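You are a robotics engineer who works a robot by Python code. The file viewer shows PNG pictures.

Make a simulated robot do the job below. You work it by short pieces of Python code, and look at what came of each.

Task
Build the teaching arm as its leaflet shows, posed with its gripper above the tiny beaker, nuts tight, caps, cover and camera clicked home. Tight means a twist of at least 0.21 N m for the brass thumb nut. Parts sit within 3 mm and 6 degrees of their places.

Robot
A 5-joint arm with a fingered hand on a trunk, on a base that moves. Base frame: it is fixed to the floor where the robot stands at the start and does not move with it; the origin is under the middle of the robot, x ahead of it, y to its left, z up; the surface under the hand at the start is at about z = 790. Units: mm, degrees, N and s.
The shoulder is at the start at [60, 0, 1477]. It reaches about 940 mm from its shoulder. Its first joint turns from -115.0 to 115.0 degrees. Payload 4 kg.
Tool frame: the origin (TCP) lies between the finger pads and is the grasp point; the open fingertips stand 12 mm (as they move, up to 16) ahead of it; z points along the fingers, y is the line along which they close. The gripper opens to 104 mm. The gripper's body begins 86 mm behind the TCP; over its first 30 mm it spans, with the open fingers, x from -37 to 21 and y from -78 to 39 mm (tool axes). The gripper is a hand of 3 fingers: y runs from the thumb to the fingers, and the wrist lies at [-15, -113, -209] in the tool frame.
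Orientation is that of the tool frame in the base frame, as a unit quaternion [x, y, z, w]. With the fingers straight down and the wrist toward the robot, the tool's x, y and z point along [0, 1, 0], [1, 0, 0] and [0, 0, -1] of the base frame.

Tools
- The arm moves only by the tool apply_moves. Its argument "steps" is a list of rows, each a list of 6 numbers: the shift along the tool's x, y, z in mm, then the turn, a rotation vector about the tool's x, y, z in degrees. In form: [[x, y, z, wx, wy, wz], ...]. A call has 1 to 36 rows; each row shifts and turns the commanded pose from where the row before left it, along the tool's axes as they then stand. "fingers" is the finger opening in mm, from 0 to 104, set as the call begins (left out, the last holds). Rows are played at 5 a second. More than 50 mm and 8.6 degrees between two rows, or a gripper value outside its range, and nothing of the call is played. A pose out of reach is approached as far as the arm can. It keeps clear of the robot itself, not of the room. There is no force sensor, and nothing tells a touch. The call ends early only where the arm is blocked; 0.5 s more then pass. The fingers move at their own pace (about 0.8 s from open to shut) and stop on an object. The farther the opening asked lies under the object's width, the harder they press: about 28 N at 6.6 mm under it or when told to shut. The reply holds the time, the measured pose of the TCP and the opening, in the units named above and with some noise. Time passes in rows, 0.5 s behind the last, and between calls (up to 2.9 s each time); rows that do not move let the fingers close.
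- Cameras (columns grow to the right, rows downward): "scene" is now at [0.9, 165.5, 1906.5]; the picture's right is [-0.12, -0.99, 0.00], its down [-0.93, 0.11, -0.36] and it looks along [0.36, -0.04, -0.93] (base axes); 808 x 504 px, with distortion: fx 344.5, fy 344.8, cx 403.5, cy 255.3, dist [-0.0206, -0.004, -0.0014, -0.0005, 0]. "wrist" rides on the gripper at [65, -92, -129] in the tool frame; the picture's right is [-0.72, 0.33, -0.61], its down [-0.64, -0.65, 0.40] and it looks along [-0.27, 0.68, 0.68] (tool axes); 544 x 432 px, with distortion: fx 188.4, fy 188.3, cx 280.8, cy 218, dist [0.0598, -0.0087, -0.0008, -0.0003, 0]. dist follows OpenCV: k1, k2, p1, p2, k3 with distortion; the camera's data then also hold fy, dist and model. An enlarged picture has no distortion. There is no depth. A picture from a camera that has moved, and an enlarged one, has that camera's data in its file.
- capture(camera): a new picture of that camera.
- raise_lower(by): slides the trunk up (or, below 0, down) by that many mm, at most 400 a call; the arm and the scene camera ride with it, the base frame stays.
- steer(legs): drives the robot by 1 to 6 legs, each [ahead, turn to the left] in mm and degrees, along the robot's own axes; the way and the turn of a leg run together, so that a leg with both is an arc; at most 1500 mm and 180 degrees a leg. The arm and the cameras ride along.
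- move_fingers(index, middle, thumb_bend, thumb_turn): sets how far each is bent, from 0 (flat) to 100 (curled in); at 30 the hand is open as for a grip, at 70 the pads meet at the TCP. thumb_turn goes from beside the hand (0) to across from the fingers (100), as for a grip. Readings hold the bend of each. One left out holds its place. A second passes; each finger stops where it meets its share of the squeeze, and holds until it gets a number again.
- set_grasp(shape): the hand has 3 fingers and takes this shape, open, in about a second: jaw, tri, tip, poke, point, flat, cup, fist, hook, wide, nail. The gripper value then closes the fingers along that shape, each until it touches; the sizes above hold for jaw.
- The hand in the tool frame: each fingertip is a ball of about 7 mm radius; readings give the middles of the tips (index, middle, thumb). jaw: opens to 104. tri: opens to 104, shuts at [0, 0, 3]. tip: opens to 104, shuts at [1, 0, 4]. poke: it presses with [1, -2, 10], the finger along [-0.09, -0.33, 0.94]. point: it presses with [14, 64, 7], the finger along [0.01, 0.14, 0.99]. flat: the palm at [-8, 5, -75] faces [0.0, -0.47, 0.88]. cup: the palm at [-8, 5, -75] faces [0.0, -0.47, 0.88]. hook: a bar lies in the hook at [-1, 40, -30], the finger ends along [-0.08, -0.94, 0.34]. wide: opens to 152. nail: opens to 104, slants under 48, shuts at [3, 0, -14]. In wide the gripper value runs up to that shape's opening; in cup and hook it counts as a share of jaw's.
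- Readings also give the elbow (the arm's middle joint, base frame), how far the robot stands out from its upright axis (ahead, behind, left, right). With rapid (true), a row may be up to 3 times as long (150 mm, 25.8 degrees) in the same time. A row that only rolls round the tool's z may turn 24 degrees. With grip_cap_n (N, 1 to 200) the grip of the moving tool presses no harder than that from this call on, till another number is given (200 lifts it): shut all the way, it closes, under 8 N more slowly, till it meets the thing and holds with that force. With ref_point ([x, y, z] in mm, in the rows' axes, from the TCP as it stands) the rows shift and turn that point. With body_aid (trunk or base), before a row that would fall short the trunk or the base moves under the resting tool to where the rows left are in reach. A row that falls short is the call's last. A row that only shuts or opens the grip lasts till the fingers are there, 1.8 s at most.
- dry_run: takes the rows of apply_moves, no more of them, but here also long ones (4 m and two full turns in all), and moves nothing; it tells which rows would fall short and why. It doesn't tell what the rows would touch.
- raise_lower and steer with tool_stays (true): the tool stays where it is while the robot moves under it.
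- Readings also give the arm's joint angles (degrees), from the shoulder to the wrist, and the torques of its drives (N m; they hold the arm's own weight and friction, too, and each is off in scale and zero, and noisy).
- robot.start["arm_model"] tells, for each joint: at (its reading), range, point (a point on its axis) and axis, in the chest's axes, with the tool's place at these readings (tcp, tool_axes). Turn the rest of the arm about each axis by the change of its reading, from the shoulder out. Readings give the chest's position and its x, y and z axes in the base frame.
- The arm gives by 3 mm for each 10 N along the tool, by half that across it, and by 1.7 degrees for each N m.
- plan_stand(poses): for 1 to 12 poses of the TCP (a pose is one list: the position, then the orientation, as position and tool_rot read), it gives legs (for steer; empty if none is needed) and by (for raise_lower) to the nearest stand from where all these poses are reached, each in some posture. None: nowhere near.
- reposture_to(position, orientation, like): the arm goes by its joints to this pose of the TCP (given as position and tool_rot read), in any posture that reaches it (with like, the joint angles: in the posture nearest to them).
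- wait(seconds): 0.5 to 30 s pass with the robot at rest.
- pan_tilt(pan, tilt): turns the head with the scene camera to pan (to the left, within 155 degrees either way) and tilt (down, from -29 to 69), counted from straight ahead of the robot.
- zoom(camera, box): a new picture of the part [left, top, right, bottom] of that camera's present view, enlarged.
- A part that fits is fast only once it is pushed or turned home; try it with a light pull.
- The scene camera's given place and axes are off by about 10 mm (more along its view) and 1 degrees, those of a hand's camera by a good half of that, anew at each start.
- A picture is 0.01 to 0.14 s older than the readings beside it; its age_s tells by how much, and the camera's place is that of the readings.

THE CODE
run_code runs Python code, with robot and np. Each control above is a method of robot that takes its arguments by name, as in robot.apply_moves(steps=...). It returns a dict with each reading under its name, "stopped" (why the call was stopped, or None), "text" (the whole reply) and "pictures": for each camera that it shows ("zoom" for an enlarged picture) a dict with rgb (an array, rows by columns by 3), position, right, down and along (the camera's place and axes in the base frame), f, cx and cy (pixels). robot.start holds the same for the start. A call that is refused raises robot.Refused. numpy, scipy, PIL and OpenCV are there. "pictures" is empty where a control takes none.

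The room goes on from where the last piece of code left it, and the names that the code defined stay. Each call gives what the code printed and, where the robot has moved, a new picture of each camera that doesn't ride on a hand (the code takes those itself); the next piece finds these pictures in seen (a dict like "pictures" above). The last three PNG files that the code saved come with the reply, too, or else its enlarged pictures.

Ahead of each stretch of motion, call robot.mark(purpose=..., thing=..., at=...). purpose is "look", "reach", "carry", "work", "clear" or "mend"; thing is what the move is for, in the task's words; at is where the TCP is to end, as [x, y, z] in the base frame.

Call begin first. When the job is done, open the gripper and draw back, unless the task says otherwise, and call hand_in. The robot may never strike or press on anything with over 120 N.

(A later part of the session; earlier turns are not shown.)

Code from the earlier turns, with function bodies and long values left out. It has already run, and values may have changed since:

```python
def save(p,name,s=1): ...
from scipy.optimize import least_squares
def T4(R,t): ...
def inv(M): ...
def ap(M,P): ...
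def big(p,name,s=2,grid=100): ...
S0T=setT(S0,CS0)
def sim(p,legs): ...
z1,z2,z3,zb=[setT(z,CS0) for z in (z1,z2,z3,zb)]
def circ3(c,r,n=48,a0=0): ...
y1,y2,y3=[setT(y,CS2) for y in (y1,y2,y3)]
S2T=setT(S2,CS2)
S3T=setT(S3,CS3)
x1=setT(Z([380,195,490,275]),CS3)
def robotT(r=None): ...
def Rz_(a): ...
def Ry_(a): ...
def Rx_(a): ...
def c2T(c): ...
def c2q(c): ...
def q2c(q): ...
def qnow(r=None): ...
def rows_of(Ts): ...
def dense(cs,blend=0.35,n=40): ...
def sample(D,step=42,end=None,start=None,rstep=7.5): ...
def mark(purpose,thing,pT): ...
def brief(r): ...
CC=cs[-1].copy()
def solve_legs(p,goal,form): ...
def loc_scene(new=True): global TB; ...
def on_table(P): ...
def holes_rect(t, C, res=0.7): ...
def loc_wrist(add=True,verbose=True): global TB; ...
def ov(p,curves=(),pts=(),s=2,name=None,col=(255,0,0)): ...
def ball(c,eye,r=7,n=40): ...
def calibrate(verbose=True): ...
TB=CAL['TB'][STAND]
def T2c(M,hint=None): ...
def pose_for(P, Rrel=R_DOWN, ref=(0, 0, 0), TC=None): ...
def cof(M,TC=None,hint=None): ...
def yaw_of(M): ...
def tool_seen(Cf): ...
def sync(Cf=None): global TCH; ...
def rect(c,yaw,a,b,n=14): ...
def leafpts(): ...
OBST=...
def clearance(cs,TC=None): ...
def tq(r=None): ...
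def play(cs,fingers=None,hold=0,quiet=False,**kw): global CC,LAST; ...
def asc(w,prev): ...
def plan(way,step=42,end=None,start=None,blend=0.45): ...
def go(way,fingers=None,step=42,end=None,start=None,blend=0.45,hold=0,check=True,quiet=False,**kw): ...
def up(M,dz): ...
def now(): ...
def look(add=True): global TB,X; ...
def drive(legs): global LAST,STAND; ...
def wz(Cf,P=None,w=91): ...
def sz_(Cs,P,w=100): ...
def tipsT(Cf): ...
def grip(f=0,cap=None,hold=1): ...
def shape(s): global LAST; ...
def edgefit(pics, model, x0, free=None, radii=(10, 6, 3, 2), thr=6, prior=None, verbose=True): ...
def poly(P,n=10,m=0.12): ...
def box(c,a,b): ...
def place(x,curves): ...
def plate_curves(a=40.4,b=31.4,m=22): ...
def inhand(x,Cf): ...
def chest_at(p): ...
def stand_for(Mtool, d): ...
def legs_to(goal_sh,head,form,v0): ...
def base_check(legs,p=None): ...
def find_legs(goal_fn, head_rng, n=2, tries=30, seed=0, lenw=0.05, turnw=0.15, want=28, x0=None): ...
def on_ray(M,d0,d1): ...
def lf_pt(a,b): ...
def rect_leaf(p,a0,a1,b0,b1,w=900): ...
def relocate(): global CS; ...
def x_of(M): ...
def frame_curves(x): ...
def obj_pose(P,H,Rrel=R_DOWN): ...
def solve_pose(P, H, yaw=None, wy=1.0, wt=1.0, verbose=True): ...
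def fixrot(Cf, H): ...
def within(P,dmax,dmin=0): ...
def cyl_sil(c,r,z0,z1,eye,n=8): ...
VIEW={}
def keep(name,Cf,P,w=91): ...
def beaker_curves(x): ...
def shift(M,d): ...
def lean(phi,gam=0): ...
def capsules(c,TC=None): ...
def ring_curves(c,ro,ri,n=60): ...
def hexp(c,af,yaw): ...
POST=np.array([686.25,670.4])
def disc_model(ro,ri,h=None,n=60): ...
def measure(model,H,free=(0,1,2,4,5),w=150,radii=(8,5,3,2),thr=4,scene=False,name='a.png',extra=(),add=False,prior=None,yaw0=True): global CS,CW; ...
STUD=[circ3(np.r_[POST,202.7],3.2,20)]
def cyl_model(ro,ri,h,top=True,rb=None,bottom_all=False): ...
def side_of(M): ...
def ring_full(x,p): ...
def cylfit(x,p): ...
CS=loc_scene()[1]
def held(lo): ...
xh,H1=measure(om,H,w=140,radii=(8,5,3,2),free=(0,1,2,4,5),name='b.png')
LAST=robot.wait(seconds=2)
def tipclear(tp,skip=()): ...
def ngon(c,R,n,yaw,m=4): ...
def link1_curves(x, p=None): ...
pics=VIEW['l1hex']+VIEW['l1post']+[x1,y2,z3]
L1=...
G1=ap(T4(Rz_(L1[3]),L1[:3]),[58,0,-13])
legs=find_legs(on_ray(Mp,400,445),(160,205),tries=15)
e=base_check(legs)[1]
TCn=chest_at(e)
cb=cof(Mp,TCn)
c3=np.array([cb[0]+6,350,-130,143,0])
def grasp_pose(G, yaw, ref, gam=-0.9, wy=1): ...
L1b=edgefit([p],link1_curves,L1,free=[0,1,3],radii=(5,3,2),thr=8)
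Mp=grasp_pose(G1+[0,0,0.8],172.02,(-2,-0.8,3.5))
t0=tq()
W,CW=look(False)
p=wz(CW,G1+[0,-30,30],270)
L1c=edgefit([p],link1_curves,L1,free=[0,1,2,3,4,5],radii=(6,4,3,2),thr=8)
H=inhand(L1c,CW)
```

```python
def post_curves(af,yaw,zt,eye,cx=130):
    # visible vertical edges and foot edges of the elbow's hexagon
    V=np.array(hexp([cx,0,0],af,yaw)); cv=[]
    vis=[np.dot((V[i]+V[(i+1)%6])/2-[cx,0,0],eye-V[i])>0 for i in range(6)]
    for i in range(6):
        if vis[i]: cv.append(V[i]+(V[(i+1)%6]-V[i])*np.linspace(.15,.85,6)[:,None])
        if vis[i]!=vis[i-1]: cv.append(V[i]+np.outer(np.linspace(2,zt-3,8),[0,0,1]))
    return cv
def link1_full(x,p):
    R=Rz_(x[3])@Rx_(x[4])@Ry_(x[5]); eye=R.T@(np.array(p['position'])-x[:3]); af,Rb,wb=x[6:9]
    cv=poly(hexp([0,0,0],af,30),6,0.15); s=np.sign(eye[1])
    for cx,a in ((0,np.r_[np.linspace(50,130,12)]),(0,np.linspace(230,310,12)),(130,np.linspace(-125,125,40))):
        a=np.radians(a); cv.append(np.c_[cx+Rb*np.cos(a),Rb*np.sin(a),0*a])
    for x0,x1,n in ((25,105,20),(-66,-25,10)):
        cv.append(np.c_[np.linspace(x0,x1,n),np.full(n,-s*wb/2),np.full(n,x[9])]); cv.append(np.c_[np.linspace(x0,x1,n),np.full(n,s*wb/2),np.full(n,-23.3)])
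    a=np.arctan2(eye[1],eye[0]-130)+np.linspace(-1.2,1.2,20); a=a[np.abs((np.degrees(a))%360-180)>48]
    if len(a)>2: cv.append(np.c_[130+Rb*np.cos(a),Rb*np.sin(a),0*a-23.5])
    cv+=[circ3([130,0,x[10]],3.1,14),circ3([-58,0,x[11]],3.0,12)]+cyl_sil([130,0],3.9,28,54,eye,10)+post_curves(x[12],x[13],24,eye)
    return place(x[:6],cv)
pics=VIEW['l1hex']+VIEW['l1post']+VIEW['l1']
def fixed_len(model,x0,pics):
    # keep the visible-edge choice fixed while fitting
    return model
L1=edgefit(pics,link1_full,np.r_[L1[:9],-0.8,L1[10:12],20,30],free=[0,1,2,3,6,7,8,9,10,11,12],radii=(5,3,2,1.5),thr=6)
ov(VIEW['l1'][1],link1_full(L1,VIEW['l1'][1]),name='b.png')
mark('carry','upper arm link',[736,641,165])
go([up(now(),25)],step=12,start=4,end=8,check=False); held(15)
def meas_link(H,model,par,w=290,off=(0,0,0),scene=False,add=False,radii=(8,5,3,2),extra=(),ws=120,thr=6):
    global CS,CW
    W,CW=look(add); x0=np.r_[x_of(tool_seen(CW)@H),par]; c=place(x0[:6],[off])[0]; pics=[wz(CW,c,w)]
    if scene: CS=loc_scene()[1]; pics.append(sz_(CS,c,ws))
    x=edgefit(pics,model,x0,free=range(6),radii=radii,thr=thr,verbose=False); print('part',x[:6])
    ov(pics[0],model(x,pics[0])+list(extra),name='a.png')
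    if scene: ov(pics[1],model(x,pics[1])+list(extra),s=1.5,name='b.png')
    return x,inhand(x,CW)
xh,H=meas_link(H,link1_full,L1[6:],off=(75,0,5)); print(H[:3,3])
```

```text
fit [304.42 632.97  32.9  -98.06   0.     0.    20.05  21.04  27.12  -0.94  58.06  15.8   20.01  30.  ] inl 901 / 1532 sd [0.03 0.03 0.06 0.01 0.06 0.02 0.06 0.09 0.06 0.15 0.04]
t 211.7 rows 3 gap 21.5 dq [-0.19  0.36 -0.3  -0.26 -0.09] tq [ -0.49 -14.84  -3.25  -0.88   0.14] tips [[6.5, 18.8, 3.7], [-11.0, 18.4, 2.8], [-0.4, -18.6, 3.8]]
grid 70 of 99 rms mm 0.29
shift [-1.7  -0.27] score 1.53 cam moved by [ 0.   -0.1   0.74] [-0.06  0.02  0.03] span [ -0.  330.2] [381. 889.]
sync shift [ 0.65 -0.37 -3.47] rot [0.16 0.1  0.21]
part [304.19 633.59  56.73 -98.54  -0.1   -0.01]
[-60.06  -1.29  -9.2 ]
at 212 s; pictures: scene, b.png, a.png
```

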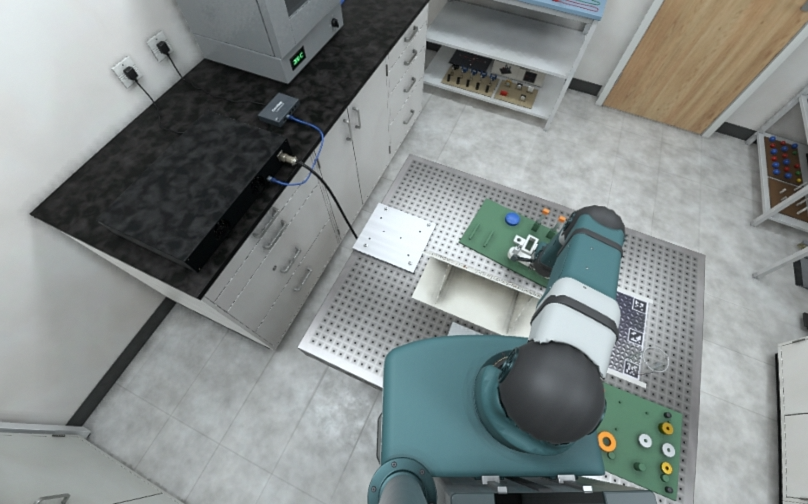

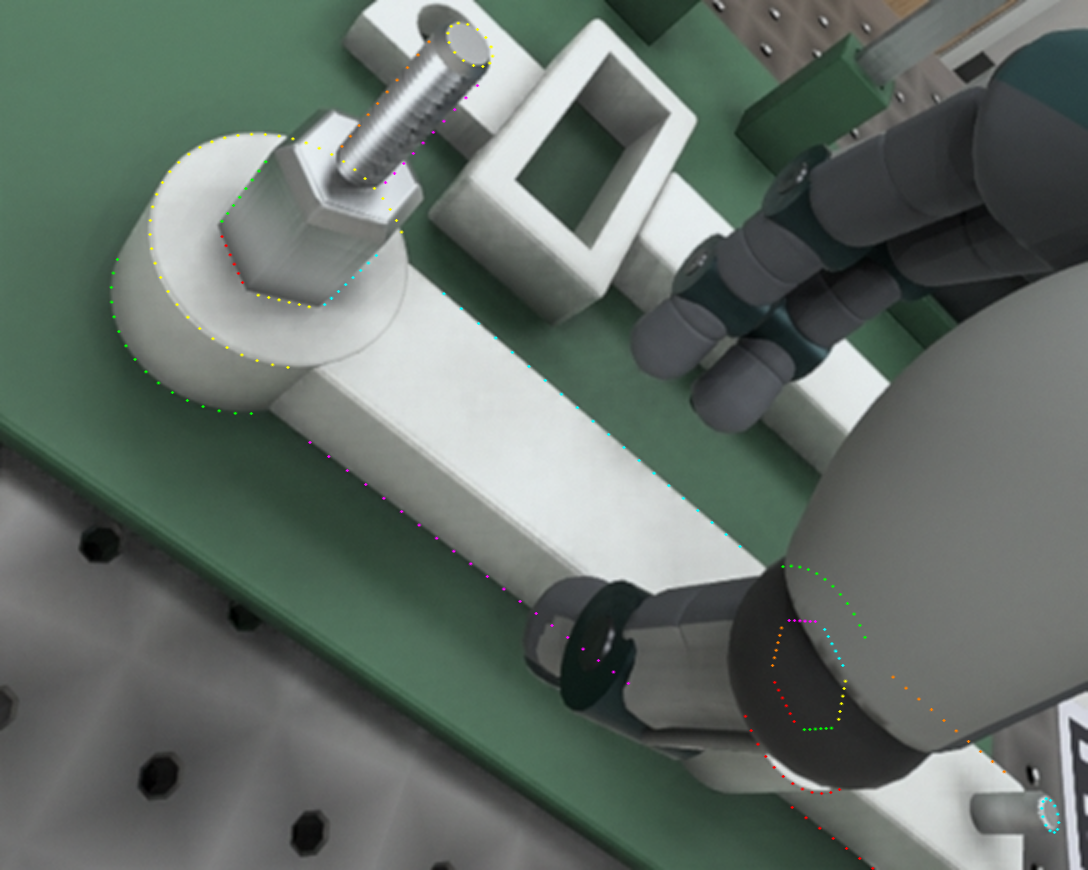

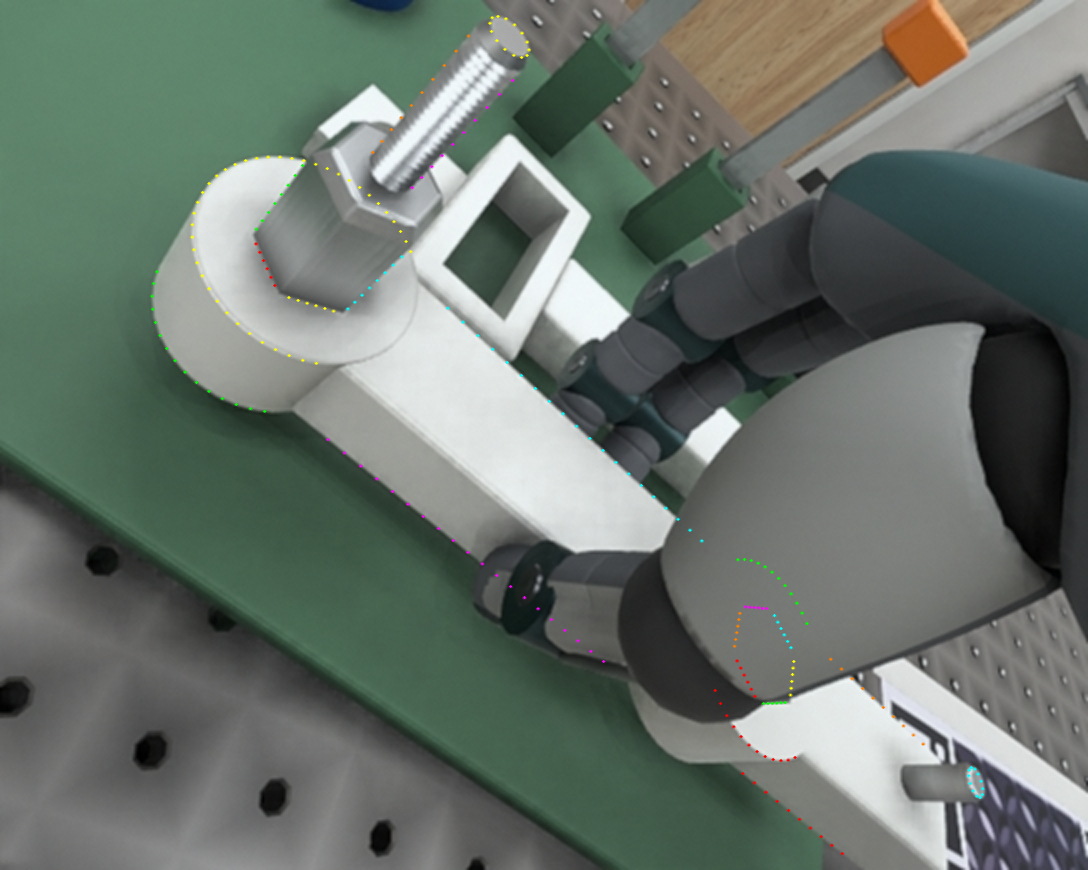

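```python
import inspect
import dis
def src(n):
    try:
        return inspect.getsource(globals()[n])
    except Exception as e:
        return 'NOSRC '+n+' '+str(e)
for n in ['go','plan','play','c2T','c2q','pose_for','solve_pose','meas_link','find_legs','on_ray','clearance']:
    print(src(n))
```

```text
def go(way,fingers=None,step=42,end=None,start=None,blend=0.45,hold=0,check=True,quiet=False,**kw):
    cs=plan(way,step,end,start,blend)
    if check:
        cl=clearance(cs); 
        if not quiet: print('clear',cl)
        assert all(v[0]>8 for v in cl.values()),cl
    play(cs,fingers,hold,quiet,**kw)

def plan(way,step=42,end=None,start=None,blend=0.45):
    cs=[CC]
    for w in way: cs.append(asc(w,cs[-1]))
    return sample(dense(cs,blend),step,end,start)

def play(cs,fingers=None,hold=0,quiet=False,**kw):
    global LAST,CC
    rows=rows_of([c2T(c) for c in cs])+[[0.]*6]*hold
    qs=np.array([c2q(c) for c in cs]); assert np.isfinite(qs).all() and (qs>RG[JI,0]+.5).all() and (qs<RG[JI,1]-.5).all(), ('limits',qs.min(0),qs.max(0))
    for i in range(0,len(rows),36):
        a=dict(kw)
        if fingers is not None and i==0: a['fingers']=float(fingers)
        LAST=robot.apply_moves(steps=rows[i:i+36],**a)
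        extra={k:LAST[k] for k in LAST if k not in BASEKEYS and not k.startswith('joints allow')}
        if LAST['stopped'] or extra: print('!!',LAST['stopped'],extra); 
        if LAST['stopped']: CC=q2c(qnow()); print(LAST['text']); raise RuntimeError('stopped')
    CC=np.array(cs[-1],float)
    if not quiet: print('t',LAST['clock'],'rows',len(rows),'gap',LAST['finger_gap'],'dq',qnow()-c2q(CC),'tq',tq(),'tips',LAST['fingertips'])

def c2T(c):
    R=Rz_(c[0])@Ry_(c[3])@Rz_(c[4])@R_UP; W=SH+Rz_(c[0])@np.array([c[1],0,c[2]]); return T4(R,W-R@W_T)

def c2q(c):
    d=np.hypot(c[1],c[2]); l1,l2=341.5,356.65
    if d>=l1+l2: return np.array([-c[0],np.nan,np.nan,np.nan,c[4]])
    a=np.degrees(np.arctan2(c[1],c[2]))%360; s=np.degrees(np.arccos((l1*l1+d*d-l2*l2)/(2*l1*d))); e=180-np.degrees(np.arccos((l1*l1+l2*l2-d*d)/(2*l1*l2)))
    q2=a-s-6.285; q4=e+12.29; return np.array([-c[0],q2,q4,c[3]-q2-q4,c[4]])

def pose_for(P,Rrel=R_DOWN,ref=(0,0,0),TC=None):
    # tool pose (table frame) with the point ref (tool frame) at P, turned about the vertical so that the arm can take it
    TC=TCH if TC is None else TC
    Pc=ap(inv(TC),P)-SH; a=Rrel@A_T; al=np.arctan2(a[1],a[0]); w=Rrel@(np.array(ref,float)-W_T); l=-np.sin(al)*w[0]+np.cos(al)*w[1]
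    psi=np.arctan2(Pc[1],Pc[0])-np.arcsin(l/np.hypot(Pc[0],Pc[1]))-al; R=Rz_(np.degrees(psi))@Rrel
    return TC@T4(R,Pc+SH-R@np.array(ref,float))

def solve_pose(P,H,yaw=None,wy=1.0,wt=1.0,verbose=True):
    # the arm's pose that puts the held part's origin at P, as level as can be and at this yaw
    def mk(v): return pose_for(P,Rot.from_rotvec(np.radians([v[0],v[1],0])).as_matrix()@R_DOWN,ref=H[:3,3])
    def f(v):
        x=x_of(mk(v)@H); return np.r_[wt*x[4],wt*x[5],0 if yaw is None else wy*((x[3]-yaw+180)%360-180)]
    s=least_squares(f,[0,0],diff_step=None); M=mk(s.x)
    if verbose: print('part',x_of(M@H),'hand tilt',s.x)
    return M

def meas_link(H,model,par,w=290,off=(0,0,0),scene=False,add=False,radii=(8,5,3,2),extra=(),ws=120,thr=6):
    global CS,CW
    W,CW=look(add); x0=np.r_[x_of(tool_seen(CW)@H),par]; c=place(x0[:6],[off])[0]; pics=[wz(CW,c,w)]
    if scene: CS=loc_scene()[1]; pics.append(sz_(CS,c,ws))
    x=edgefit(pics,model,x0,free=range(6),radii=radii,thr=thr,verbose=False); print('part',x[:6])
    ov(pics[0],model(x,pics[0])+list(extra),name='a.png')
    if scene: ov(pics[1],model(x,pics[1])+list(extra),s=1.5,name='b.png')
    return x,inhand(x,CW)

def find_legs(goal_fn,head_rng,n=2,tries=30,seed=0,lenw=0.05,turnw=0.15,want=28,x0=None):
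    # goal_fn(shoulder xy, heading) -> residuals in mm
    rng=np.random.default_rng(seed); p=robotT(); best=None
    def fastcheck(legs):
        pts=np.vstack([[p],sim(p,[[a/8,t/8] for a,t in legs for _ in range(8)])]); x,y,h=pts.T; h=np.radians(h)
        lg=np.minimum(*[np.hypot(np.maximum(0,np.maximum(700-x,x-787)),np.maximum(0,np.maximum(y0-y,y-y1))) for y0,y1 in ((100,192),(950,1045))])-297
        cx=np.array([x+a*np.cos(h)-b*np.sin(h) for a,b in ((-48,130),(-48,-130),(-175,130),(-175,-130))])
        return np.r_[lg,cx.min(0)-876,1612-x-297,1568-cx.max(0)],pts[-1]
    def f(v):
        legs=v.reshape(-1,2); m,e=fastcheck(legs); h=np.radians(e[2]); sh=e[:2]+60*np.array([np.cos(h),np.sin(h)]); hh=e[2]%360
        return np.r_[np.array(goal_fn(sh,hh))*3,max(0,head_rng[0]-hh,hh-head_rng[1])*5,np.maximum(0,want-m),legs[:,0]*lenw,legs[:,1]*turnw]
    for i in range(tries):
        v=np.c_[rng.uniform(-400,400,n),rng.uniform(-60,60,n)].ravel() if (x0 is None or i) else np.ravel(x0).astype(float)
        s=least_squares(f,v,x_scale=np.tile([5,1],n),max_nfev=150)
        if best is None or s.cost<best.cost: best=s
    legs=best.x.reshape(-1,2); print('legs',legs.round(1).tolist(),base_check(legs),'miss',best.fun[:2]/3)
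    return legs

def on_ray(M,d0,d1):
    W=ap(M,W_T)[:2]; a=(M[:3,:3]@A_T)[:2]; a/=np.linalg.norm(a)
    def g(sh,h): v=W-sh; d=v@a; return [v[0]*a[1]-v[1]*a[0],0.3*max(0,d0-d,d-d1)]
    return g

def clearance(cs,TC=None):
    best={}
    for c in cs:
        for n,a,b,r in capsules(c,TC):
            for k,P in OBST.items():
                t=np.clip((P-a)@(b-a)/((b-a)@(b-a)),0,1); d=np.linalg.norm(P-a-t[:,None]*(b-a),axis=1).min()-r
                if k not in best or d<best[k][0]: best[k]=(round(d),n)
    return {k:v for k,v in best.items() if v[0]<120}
at 212 s; pictures: none, as the robot has not moved
```

```python
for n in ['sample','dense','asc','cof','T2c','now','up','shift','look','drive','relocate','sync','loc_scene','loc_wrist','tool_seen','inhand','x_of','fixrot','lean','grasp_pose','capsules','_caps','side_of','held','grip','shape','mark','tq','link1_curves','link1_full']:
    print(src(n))
print(L1, H, CC, robotT())
```

```text
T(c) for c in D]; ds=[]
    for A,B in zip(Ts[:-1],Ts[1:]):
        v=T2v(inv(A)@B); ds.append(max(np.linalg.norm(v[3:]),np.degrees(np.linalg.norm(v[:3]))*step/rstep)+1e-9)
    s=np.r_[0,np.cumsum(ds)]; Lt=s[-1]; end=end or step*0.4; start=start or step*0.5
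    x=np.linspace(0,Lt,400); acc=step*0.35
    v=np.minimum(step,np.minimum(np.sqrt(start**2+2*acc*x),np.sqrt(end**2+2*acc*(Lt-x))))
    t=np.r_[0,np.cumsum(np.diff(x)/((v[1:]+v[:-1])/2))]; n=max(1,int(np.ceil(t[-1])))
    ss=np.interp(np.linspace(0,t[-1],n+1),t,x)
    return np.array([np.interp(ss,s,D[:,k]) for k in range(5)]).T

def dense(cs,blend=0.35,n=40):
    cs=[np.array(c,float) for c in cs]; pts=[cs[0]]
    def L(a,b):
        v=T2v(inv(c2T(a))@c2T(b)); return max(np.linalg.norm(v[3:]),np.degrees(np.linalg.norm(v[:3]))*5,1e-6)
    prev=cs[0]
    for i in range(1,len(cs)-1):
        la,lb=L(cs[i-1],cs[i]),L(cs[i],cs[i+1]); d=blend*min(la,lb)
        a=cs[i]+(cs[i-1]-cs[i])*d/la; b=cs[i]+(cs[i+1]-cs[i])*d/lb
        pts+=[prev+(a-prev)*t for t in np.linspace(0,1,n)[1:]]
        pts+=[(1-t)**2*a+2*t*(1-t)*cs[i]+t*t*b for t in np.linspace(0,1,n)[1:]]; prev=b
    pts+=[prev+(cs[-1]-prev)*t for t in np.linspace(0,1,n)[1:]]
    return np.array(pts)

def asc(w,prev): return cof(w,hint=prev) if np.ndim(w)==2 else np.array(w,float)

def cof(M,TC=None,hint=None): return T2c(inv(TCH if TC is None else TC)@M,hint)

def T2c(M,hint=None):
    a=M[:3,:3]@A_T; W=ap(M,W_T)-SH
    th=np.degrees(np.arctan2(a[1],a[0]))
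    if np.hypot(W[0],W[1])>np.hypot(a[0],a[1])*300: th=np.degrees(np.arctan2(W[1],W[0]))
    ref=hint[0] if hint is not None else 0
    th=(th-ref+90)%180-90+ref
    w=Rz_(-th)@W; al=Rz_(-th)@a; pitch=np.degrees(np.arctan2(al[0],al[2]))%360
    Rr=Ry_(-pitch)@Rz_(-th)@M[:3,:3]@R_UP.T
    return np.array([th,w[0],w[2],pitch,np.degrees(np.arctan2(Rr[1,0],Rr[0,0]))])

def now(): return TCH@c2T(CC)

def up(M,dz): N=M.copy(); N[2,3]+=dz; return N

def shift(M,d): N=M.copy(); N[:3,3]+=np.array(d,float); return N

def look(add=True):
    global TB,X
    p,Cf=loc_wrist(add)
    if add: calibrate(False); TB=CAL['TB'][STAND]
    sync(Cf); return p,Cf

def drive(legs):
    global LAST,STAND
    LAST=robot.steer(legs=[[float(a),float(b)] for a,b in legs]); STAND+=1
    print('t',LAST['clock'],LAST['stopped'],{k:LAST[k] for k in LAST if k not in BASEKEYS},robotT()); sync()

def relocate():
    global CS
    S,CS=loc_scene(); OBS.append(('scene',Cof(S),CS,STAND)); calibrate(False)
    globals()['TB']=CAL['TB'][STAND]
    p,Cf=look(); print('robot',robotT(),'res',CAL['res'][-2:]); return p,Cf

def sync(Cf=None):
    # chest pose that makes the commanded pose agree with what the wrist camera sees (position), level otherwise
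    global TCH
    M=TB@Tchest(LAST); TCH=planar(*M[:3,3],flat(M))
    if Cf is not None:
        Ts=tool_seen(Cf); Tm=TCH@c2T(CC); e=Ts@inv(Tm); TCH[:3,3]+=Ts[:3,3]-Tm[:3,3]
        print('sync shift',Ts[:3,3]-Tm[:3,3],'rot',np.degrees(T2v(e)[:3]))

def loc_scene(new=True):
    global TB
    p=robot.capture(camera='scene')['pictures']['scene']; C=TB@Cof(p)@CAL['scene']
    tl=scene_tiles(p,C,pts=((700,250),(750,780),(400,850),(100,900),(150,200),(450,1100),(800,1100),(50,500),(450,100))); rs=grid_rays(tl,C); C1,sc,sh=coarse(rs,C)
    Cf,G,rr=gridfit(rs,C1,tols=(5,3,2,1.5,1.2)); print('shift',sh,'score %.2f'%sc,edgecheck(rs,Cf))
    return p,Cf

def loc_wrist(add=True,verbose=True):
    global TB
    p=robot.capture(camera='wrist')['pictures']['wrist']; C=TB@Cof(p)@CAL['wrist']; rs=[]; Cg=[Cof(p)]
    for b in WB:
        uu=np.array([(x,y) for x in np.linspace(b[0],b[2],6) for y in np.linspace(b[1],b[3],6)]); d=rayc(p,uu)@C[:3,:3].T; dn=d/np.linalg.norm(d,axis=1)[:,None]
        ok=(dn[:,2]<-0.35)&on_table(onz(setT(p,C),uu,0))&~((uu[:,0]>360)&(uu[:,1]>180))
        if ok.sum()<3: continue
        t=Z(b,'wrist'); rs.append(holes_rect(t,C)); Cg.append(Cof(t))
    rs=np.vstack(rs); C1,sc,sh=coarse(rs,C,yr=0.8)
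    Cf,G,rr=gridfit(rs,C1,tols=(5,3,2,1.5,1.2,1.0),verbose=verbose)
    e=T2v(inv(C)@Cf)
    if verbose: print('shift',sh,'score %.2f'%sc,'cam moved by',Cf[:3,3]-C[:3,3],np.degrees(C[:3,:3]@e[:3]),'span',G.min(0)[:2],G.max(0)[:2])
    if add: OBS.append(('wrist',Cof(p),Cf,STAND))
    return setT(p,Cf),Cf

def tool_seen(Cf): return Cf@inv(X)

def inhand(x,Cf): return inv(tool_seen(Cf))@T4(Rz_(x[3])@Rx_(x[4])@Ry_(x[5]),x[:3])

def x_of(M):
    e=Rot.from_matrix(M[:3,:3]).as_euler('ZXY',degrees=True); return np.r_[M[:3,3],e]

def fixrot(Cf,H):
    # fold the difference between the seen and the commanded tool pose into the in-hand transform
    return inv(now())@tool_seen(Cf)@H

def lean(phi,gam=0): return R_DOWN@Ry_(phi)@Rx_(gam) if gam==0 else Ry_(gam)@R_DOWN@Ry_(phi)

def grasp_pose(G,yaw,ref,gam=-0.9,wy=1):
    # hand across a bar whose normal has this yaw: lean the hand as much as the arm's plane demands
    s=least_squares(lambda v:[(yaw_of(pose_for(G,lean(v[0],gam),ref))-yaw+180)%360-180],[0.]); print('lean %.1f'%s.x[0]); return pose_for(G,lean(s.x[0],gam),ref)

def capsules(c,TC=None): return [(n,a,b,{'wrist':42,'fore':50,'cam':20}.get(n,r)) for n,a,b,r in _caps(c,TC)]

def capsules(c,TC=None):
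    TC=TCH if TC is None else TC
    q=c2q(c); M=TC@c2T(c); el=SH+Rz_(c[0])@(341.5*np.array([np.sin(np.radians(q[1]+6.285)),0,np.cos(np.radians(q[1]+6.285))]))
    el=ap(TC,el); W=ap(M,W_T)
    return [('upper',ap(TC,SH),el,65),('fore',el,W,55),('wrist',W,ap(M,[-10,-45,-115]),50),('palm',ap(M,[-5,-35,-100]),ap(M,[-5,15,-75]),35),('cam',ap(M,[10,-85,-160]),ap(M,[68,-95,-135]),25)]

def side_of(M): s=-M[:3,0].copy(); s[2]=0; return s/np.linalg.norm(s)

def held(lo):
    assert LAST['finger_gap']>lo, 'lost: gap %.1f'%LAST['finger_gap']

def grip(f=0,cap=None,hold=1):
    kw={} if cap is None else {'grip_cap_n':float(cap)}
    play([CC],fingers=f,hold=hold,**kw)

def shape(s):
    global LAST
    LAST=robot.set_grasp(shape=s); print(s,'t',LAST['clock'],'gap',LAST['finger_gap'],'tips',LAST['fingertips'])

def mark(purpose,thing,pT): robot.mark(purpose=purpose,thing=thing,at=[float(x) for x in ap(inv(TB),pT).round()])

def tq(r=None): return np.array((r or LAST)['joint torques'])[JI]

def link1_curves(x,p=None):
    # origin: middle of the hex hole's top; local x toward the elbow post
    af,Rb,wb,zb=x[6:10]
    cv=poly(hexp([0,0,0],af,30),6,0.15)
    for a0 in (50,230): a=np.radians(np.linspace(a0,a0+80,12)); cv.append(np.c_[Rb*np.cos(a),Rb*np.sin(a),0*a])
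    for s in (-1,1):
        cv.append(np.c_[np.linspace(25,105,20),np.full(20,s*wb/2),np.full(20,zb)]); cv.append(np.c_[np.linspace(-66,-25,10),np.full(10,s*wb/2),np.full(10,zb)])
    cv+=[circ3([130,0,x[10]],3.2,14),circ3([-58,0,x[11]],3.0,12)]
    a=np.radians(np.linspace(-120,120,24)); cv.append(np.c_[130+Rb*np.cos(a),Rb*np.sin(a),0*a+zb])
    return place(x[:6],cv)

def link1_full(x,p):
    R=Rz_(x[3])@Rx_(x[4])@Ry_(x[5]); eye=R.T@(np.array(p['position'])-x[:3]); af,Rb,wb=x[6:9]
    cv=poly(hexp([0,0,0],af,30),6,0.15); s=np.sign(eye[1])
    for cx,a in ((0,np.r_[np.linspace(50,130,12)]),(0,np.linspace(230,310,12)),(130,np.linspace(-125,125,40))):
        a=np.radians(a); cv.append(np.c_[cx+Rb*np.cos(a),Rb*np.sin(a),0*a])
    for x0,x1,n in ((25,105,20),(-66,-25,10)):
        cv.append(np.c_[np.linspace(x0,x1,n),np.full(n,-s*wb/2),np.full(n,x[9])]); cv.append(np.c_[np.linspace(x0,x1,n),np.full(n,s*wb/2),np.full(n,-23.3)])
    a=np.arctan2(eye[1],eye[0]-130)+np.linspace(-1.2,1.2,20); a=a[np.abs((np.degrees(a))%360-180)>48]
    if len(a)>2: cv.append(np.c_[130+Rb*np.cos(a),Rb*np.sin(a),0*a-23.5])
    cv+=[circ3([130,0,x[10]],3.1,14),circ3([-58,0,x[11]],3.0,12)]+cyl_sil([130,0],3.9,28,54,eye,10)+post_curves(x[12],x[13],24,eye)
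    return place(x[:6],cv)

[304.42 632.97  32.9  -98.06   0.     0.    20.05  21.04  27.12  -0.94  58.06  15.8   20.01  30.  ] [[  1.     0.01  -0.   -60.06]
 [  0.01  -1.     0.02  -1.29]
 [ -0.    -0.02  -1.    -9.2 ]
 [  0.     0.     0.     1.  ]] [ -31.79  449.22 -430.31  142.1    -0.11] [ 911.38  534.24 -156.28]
at 212 s; pictures: none, as the robot has not moved
```

```python
S=robot.capture(camera='scene')['pictures']['scene']; big(S,'a.png',s=1.5)
print(POST, STUD, now())
PL=np.array([POST[0],POST[1],172.])
Mq=T4(Rz_(-30),PL)@inv(H); print(Mq, yaw_of(Mq))
for d in (250,300,350,400,450): print(d, stand_for(Mq,d))
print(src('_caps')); print({k:(v.min(0),v.max(0)) for k,v in OBST.items()})
```

```text
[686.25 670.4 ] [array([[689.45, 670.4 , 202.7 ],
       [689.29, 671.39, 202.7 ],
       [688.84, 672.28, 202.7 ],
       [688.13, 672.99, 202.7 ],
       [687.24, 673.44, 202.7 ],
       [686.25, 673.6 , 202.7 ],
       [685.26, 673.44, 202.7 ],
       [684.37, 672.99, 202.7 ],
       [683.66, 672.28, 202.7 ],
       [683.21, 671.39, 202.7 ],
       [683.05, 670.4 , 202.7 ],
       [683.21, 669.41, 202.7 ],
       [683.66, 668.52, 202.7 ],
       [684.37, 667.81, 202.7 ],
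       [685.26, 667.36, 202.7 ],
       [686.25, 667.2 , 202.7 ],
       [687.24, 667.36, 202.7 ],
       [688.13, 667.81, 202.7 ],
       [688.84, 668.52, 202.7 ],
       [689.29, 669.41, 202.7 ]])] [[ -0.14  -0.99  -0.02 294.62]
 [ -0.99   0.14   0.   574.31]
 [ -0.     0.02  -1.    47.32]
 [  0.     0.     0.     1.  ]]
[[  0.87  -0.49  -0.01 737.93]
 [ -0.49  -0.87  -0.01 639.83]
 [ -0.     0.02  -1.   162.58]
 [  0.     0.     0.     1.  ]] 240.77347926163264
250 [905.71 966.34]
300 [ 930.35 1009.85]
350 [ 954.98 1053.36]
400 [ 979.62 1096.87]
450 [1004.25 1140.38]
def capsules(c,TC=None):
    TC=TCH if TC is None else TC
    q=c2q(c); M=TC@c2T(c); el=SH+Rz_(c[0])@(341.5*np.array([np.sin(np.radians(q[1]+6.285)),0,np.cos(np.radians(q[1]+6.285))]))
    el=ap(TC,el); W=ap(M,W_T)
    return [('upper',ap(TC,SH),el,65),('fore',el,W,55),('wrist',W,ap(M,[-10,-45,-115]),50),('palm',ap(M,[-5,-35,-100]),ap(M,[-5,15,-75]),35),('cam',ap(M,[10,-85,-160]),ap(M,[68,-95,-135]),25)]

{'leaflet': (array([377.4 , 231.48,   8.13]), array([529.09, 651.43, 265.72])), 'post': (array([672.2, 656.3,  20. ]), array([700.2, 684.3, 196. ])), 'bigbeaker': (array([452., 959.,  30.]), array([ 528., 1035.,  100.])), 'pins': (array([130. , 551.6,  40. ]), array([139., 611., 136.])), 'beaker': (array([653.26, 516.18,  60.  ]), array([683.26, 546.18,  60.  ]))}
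at 212 s; pictures: a.png
```

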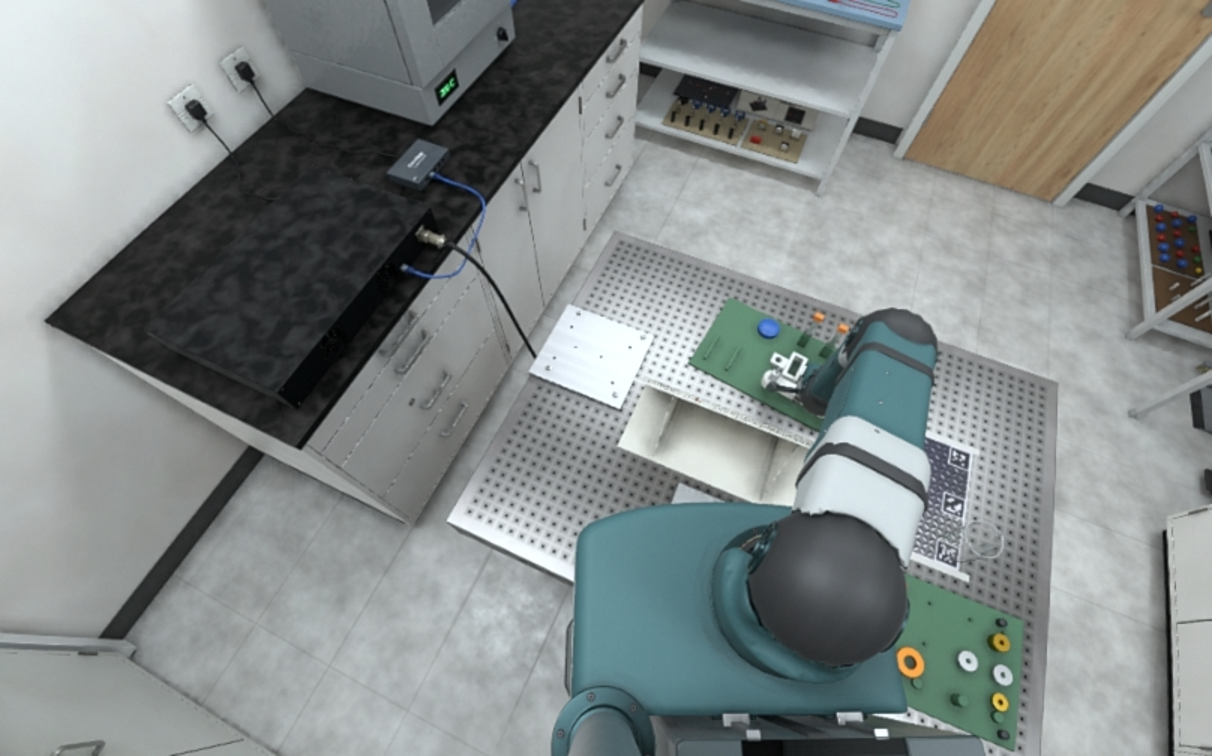

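```python
legs=find_legs(on_ray(Mq,470,520),(215,275),n=2,tries=20)
legs3=find_legs(on_ray(Mq,470,520),(215,275),n=3,tries=15)
for L in (legs,legs3):
    e=base_check(L)[1]; TC=chest_at(e); print(e, cof(Mq,TC), c2q(cof(Mq,TC)))
```

```text
legs [[-849.4, 103.6], [7.8, -92.9]] ({'leg': 69, 'column': 11, 'bench': 123}, array([1094.93, 1242.29, -145.61])) miss [2.3  2.84]
legs [[-355.3, 59.6], [-414.9, 23.2], [-25.1, -66.0]] ({'leg': 26, 'column': 28, 'bench': 195}, array([1084.81, 1240.62, -139.47])) miss [0.24 0.16]
[1094.93 1242.29 -145.61] [  25.84  529.48 -315.06  142.07   -0.56] [-25.84  85.75  68.41 -12.08  -0.56]
[1084.81 1240.62 -139.47] [  19.92  520.52 -315.06  142.07   -0.39] [-19.92  84.83  71.04 -13.79  -0.39]
at 212 s; pictures: none, as the robot has not moved
```

```python
for n in (1,2):
    L=find_legs(on_ray(Mq,440,500),(215,310),n=n,tries=15)
    e=base_check(L)[1]; TC=chest_at(e); print(e, cof(Mq,TC), c2q(cof(Mq,TC)))
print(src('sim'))
```

```text
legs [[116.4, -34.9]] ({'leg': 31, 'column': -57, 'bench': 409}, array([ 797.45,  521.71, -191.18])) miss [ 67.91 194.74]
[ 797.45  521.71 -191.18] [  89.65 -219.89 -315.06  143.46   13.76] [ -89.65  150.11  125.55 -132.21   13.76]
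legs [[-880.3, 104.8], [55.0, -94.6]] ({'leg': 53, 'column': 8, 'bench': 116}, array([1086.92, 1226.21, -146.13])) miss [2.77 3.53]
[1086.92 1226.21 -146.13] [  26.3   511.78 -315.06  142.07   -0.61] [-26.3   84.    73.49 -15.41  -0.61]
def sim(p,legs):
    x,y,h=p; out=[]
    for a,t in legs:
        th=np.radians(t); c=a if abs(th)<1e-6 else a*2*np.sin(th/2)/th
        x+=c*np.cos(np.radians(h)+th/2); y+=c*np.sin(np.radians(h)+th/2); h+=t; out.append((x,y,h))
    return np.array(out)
at 212 s; pictures: none, as the robot has not moved
```

```python
COLP=np.array([(a,b) for a in (-48,-175) for b in (-130,-65,0,65,130)]+[(-110,130),(-110,-130)],float)
def margins(pts):
    x,y,h=pts.T; h=np.radians(h)
    lg=np.minimum(*[np.hypot(np.maximum(0,np.maximum(700-x,x-787)),np.maximum(0,np.maximum(y0-y,y-y1))) for y0,y1 in ((100,192),(950,1045))])-297
    cx=np.array([x+a*np.cos(h)-b*np.sin(h) for a,b in COLP]); cy=np.array([y+a*np.sin(h)+b*np.cos(h) for a,b in COLP])
    dx=cx-876; dy=np.maximum(cy-1181,-38-cy); dc=np.where((dx>0)&(dy>0),np.hypot(dx,dy),np.maximum(dx,dy))
    return lg,dc.min(0),np.minimum(1612-x-297,1568-cx.max(0))
def base_check(legs,p=None):
    p=robotT() if p is None else p
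    pts=sim(p,[[a/20,t/20] for a,t in legs for _ in range(20)]); m=margins(pts)
    return dict(zip(('leg','column','bench'),[round(v.min()) for v in m])),pts[-1]
def find_legs(goal_fn,head_rng,n=2,tries=30,seed=0,lenw=0.05,turnw=0.15,want=28,x0=None,p=None):
    rng=np.random.default_rng(seed); p=robotT() if p is None else np.array(p,float); best=None
    def f(v):
        legs=v.reshape(-1,2); pts=sim(p,[[a/8,t/8] for a,t in legs for _ in range(8)]); m=np.concatenate(margins(pts)); e=pts[-1]
        h=np.radians(e[2]); sh=e[:2]+60*np.array([np.cos(h),np.sin(h)]); hh=e[2]%360
        return np.r_[np.array(goal_fn(sh,hh))*3,max(0,head_rng[0]-hh,hh-head_rng[1])*5,np.maximum(0,want-m),legs[:,0]*lenw,legs[:,1]*turnw]
    for i in range(tries):
        v=np.c_[rng.uniform(-400,400,n),rng.uniform(-60,60,n)].ravel() if (x0 is None or i) else np.ravel(x0).astype(float)
        s=least_squares(f,v,x_scale=np.tile([5,1],n),max_nfev=150)
        if best is None or s.cost<best.cost: best=s
    legs=best.x.reshape(-1,2); print('legs',legs.round(1).tolist(),base_check(legs,p),'miss',best.fun[:2]/3)
    return legs
for n,rg in ((2,(215,300)),(2,(215,285))):
    L=find_legs(on_ray(Mq,440,510),rg,n=n,tries=15)
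    e=base_check(L)[1]; TC=chest_at(e); print(e, cof(Mq,TC), c2q(cof(Mq,TC)))
```

```text
legs [[-782.0, 104.5], [-48.5, -84.1]] ({'leg': 26, 'column': 34, 'bench': 148}, array([1078.34, 1236.15, -135.8 ])) miss [0.46 0.67]
[1078.34 1236.15 -135.8 ] [  16.23  512.25 -315.06  142.07   -0.41] [-16.23  84.04  73.36 -15.33  -0.41]
legs [[-782.0, 104.5], [-48.5, -84.1]] ({'leg': 26, 'column': 34, 'bench': 148}, array([1078.33, 1236.15, -135.8 ])) miss [0.46 0.67]
[1078.33 1236.15 -135.8 ] [  16.23  512.25 -315.06  142.07   -0.41] [-16.23  84.04  73.36 -15.33  -0.41]
at 212 s; pictures: none, as the robot has not moved
```

```python
def held_clear(cs,P,TC=None):
    TC=TCH if TC is None else TC; out={}
    for c in cs:
        Q=ap(TC@c2T(c),P)
        for k,O in OBST.items():
            d=np.linalg.norm(Q[:,None]-O[None],axis=2).min(); out[k]=min(out.get(k,1e9),round(d))
    return out
LP1=ap(H,np.array([(x,y,z) for x in (-70,-30,0,40,80,130,151) for y in (-20,20) for z in (0,-24)],float))
c0=CC.copy(); c1=c0.copy(); c1[2]+=190; c1[1]-=15; c2=c0.copy(); c2[0]=-18; c2[1]=330; c2[2]=c0[2]+305
cs=plan([c1,c2],step=42); print(len(cs),clearance(cs),held_clear(cs,LP1),(TCH@c2T(c2))[:3,3])
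Ld=[[-782,104.5],[-48.5,-84.1]]
pts=sim(robotT(),[[a/20,t/20] for a,t in Ld for _ in range(20)])
print(min(min(held_clear([c2],LP1,chest_at(p)).values()) for p in pts), [clearance([c2],chest_at(p)) for p in pts[::4]])
print(max(ap(chest_at(p)@c2T(c2),LP1)[:,0].max() for p in pts))
```

```text
11 {'leaflet': (45, 'fore'), 'pins': (111, 'palm')} {'leaflet': 55, 'post': 311, 'bigbeaker': 296, 'pins': 140, 'beaker': 338} [414.08 450.23 352.32]
72 [{}, {}, {}, {}, {}, {}, {}, {}, {}, {}]
1373.6087224037815
at 212 s; pictures: none, as the robot has not moved
```

```python
mark('carry','upper arm link',Mq[:3,3])
go([c1,c2],step=38); held(15)
drive(Ld); held(15)
W,CW=relocate()
x,H1=meas_link(H,link1_full,L1[6:],off=(75,0,5))
print(x_of(H),x_of(H1))
e=robotT(); print(cof(Mq))
```

```text
clear {'leaflet': (45, 'fore'), 'pins': (111, 'palm')}
t 214.4 rows 11 gap 21.4 dq [-0.2   0.07  0.11 -0.27  0.21] tq [ -0.76 -11.    -2.54  -0.89   0.13] tips [[6.5, 18.8, 3.7], [-12.1, 17.9, 2.8], [-0.4, -18.6, 3.8]]
t 222.3 stopped in leg 2: the robot was blocked (the scanner: something stands in the base's way); the commanded pose is now the measured one {'stopped in leg 2': "the robot was blocked (the scanner: something stands in the base's way); the commanded pose is now the measured one"} [1089.84 1188.92  -61.36]
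grid 263 of 805 rms mm 0.21
shift [-0.72  0.21] score 0.76 {'near': (0, 0), 'far': (0, 0), 'right': (12, 0), 'left': (0, 0)}
Traceback (most recent call last):
  File "code98", line 5, in <module>
    W,CW=relocate()
         ~~~~~~~~^^
  File "code43", line 8, in relocate
    p,Cf=look(); print('robot',robotT(),'res',CAL['res'][-2:]); return p,Cf
         ~~~~^^
  File "code29", line 32, in look
    p,Cf=loc_wrist(add)
         ~~~~~~~~~^^^^^
  File "code24", line 35, in loc_wrist
    rs=np.vstack(rs); C1,sc,sh=coarse(rs,C,yr=0.8)
ValueError: need at least one array to concatenate
at 222 s; pictures: scene, 928_zoom.png, 929_zoom.png, 930_zoom.png
```

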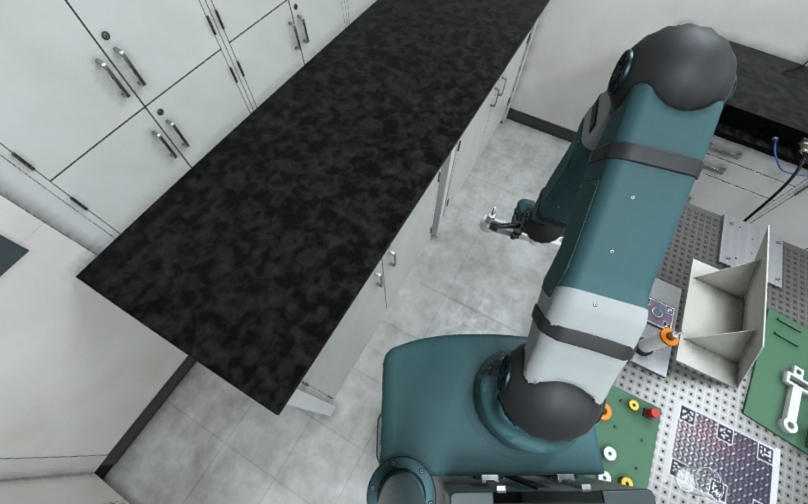

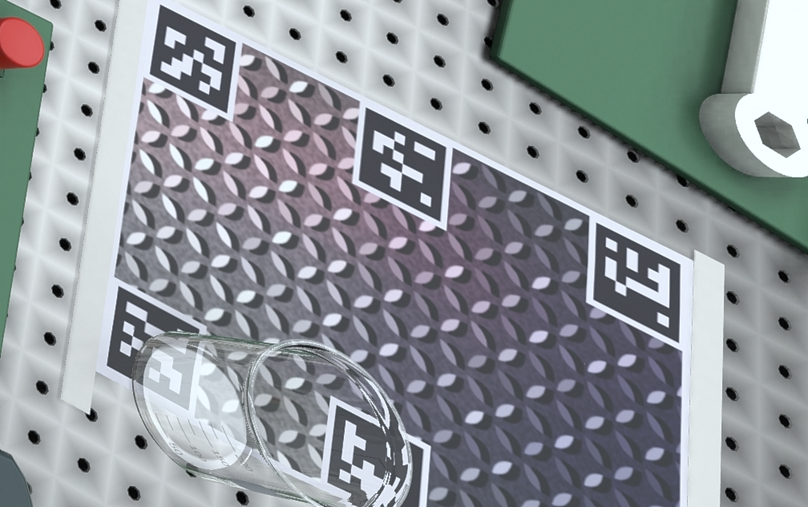

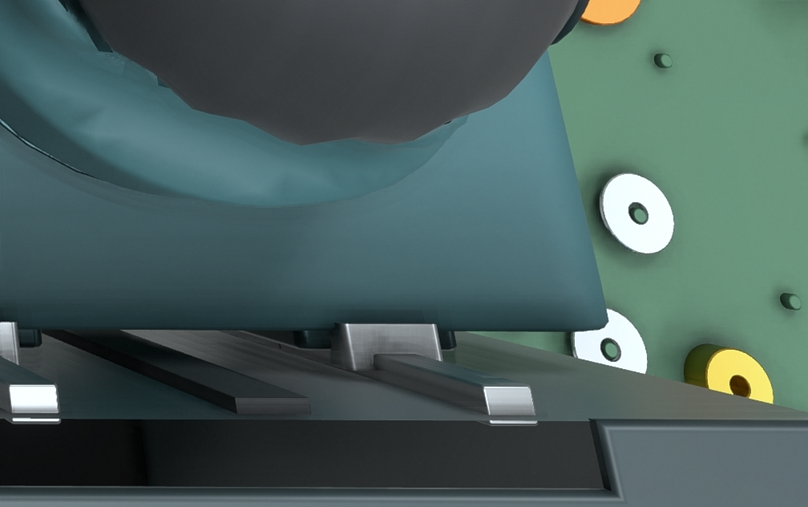

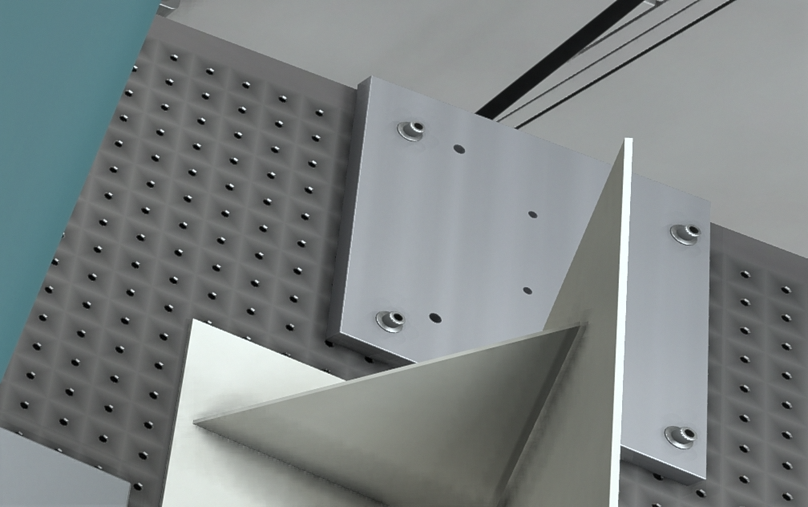

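```python
print(LAST['text']); print(robotT())
cand={k:v for k,v in globals().items() if isinstance(v,dict) and 'rgb' in v and v.get('f',0)<400 and v['rgb'].shape[1]==808}
print({k:(np.round(v['position']),np.round(v['along'],2)) for k,v in cand.items()})
print(TB)
```

```text
clock: 222.3
position: [1332.3, 95.2, 1143.6]
tool_rot: [0.999, 0.043, 0.001, 0.007]
finger_gap: 21.3
shape: jaw
bend: [62.0, 62.0, 61.0, 100.0]
fingertips: [[5.9, 17.1, 4.7], [-11.3, 17.9, 2.8], [-0.5, -18.4, 2.6]]
joint angles: [17.6, 42.9, 0.0, 131.6, 0.0, -32.3, 0.2]
joint torques: [-0.17, -11.32, -0.1, -2.16, -0.06, -0.91, 0.09]
elbow: [1298.9, 279.5, 1700.3]
trunk travel left (down, up): [-990.0, 0.0]
robot x, y, heading: [1252.9, 592.7, -67.3]
stands out: [543.0, 286.0, 326.0, 326.0]
chest position: [1255.6, 593.4, 1478.0]
chest axes: [[0.3862, -0.9224, -0.0001], [0.9224, 0.3862, 0.0], [0.0001, -0.0001, 1.0]]
head pan, tilt: [-0.1, 62.0]
stopped in leg 2: the robot was blocked (the scanner: something stands in the base's way); the commanded pose is now the measured one
[1089.4  1188.55  -61.39]
{'S0': (array([   1.,  166., 1906.]), array([ 0.36, -0.04, -0.93])), 'S0T': (array([-116.,  629., 1093.]), array([ 0.36, -0.01, -0.93])), 'S1': (array([-119.,  223., 1920.]), array([-0.41,  0.34, -0.85])), 'S2': (array([ 660., 1116., 1934.]), array([ 0.25, -0.62, -0.74])), 'S2T': (array([ 449., 1649., 1138.]), array([ 0.3 , -0.59, -0.75])), 'S3': (array([1417.,  300., 1934.]), array([-0.63, -0.23, -0.74])), 'S3T': (array([1283.,  908., 1138.]), array([-0.6 , -0.29, -0.75])), 'S4': (array([ 954., -121., 1914.]), array([-0.47,  0.05, -0.88])), 'S5': (array([ 936., -120., 1914.]), array([-0.47,  0.05, -0.88])), 'S6': (array([ 934., -119., 1914.]), array([-0.47,  0.05, -0.88])), 'S': (array([1053., -207.,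 1914.]), array([-0.45, -0.14, -0.88]))}
[[   0.99   -0.1     0.    -98.69]
 [   0.1     0.99    0.    469.45]
 [   0.      0.      1.   -788.19]
 [   0.      0.      0.      1.  ]]
at 222 s; pictures: none, as the robot has not moved
```

```python
def foot(p,r=297): return circ3([p[0],p[1],-788],r,60)
cv=[foot((1089,1188)),foot((1078,1236))]
for k,n in ((S2T,'a.png'),(S3T,'b.png'),(S0T,'c.png')):
    ov(k,cv,s=1.5,name=n)
```

```text
at 222 s; pictures: a.png, b.png, c.png
```

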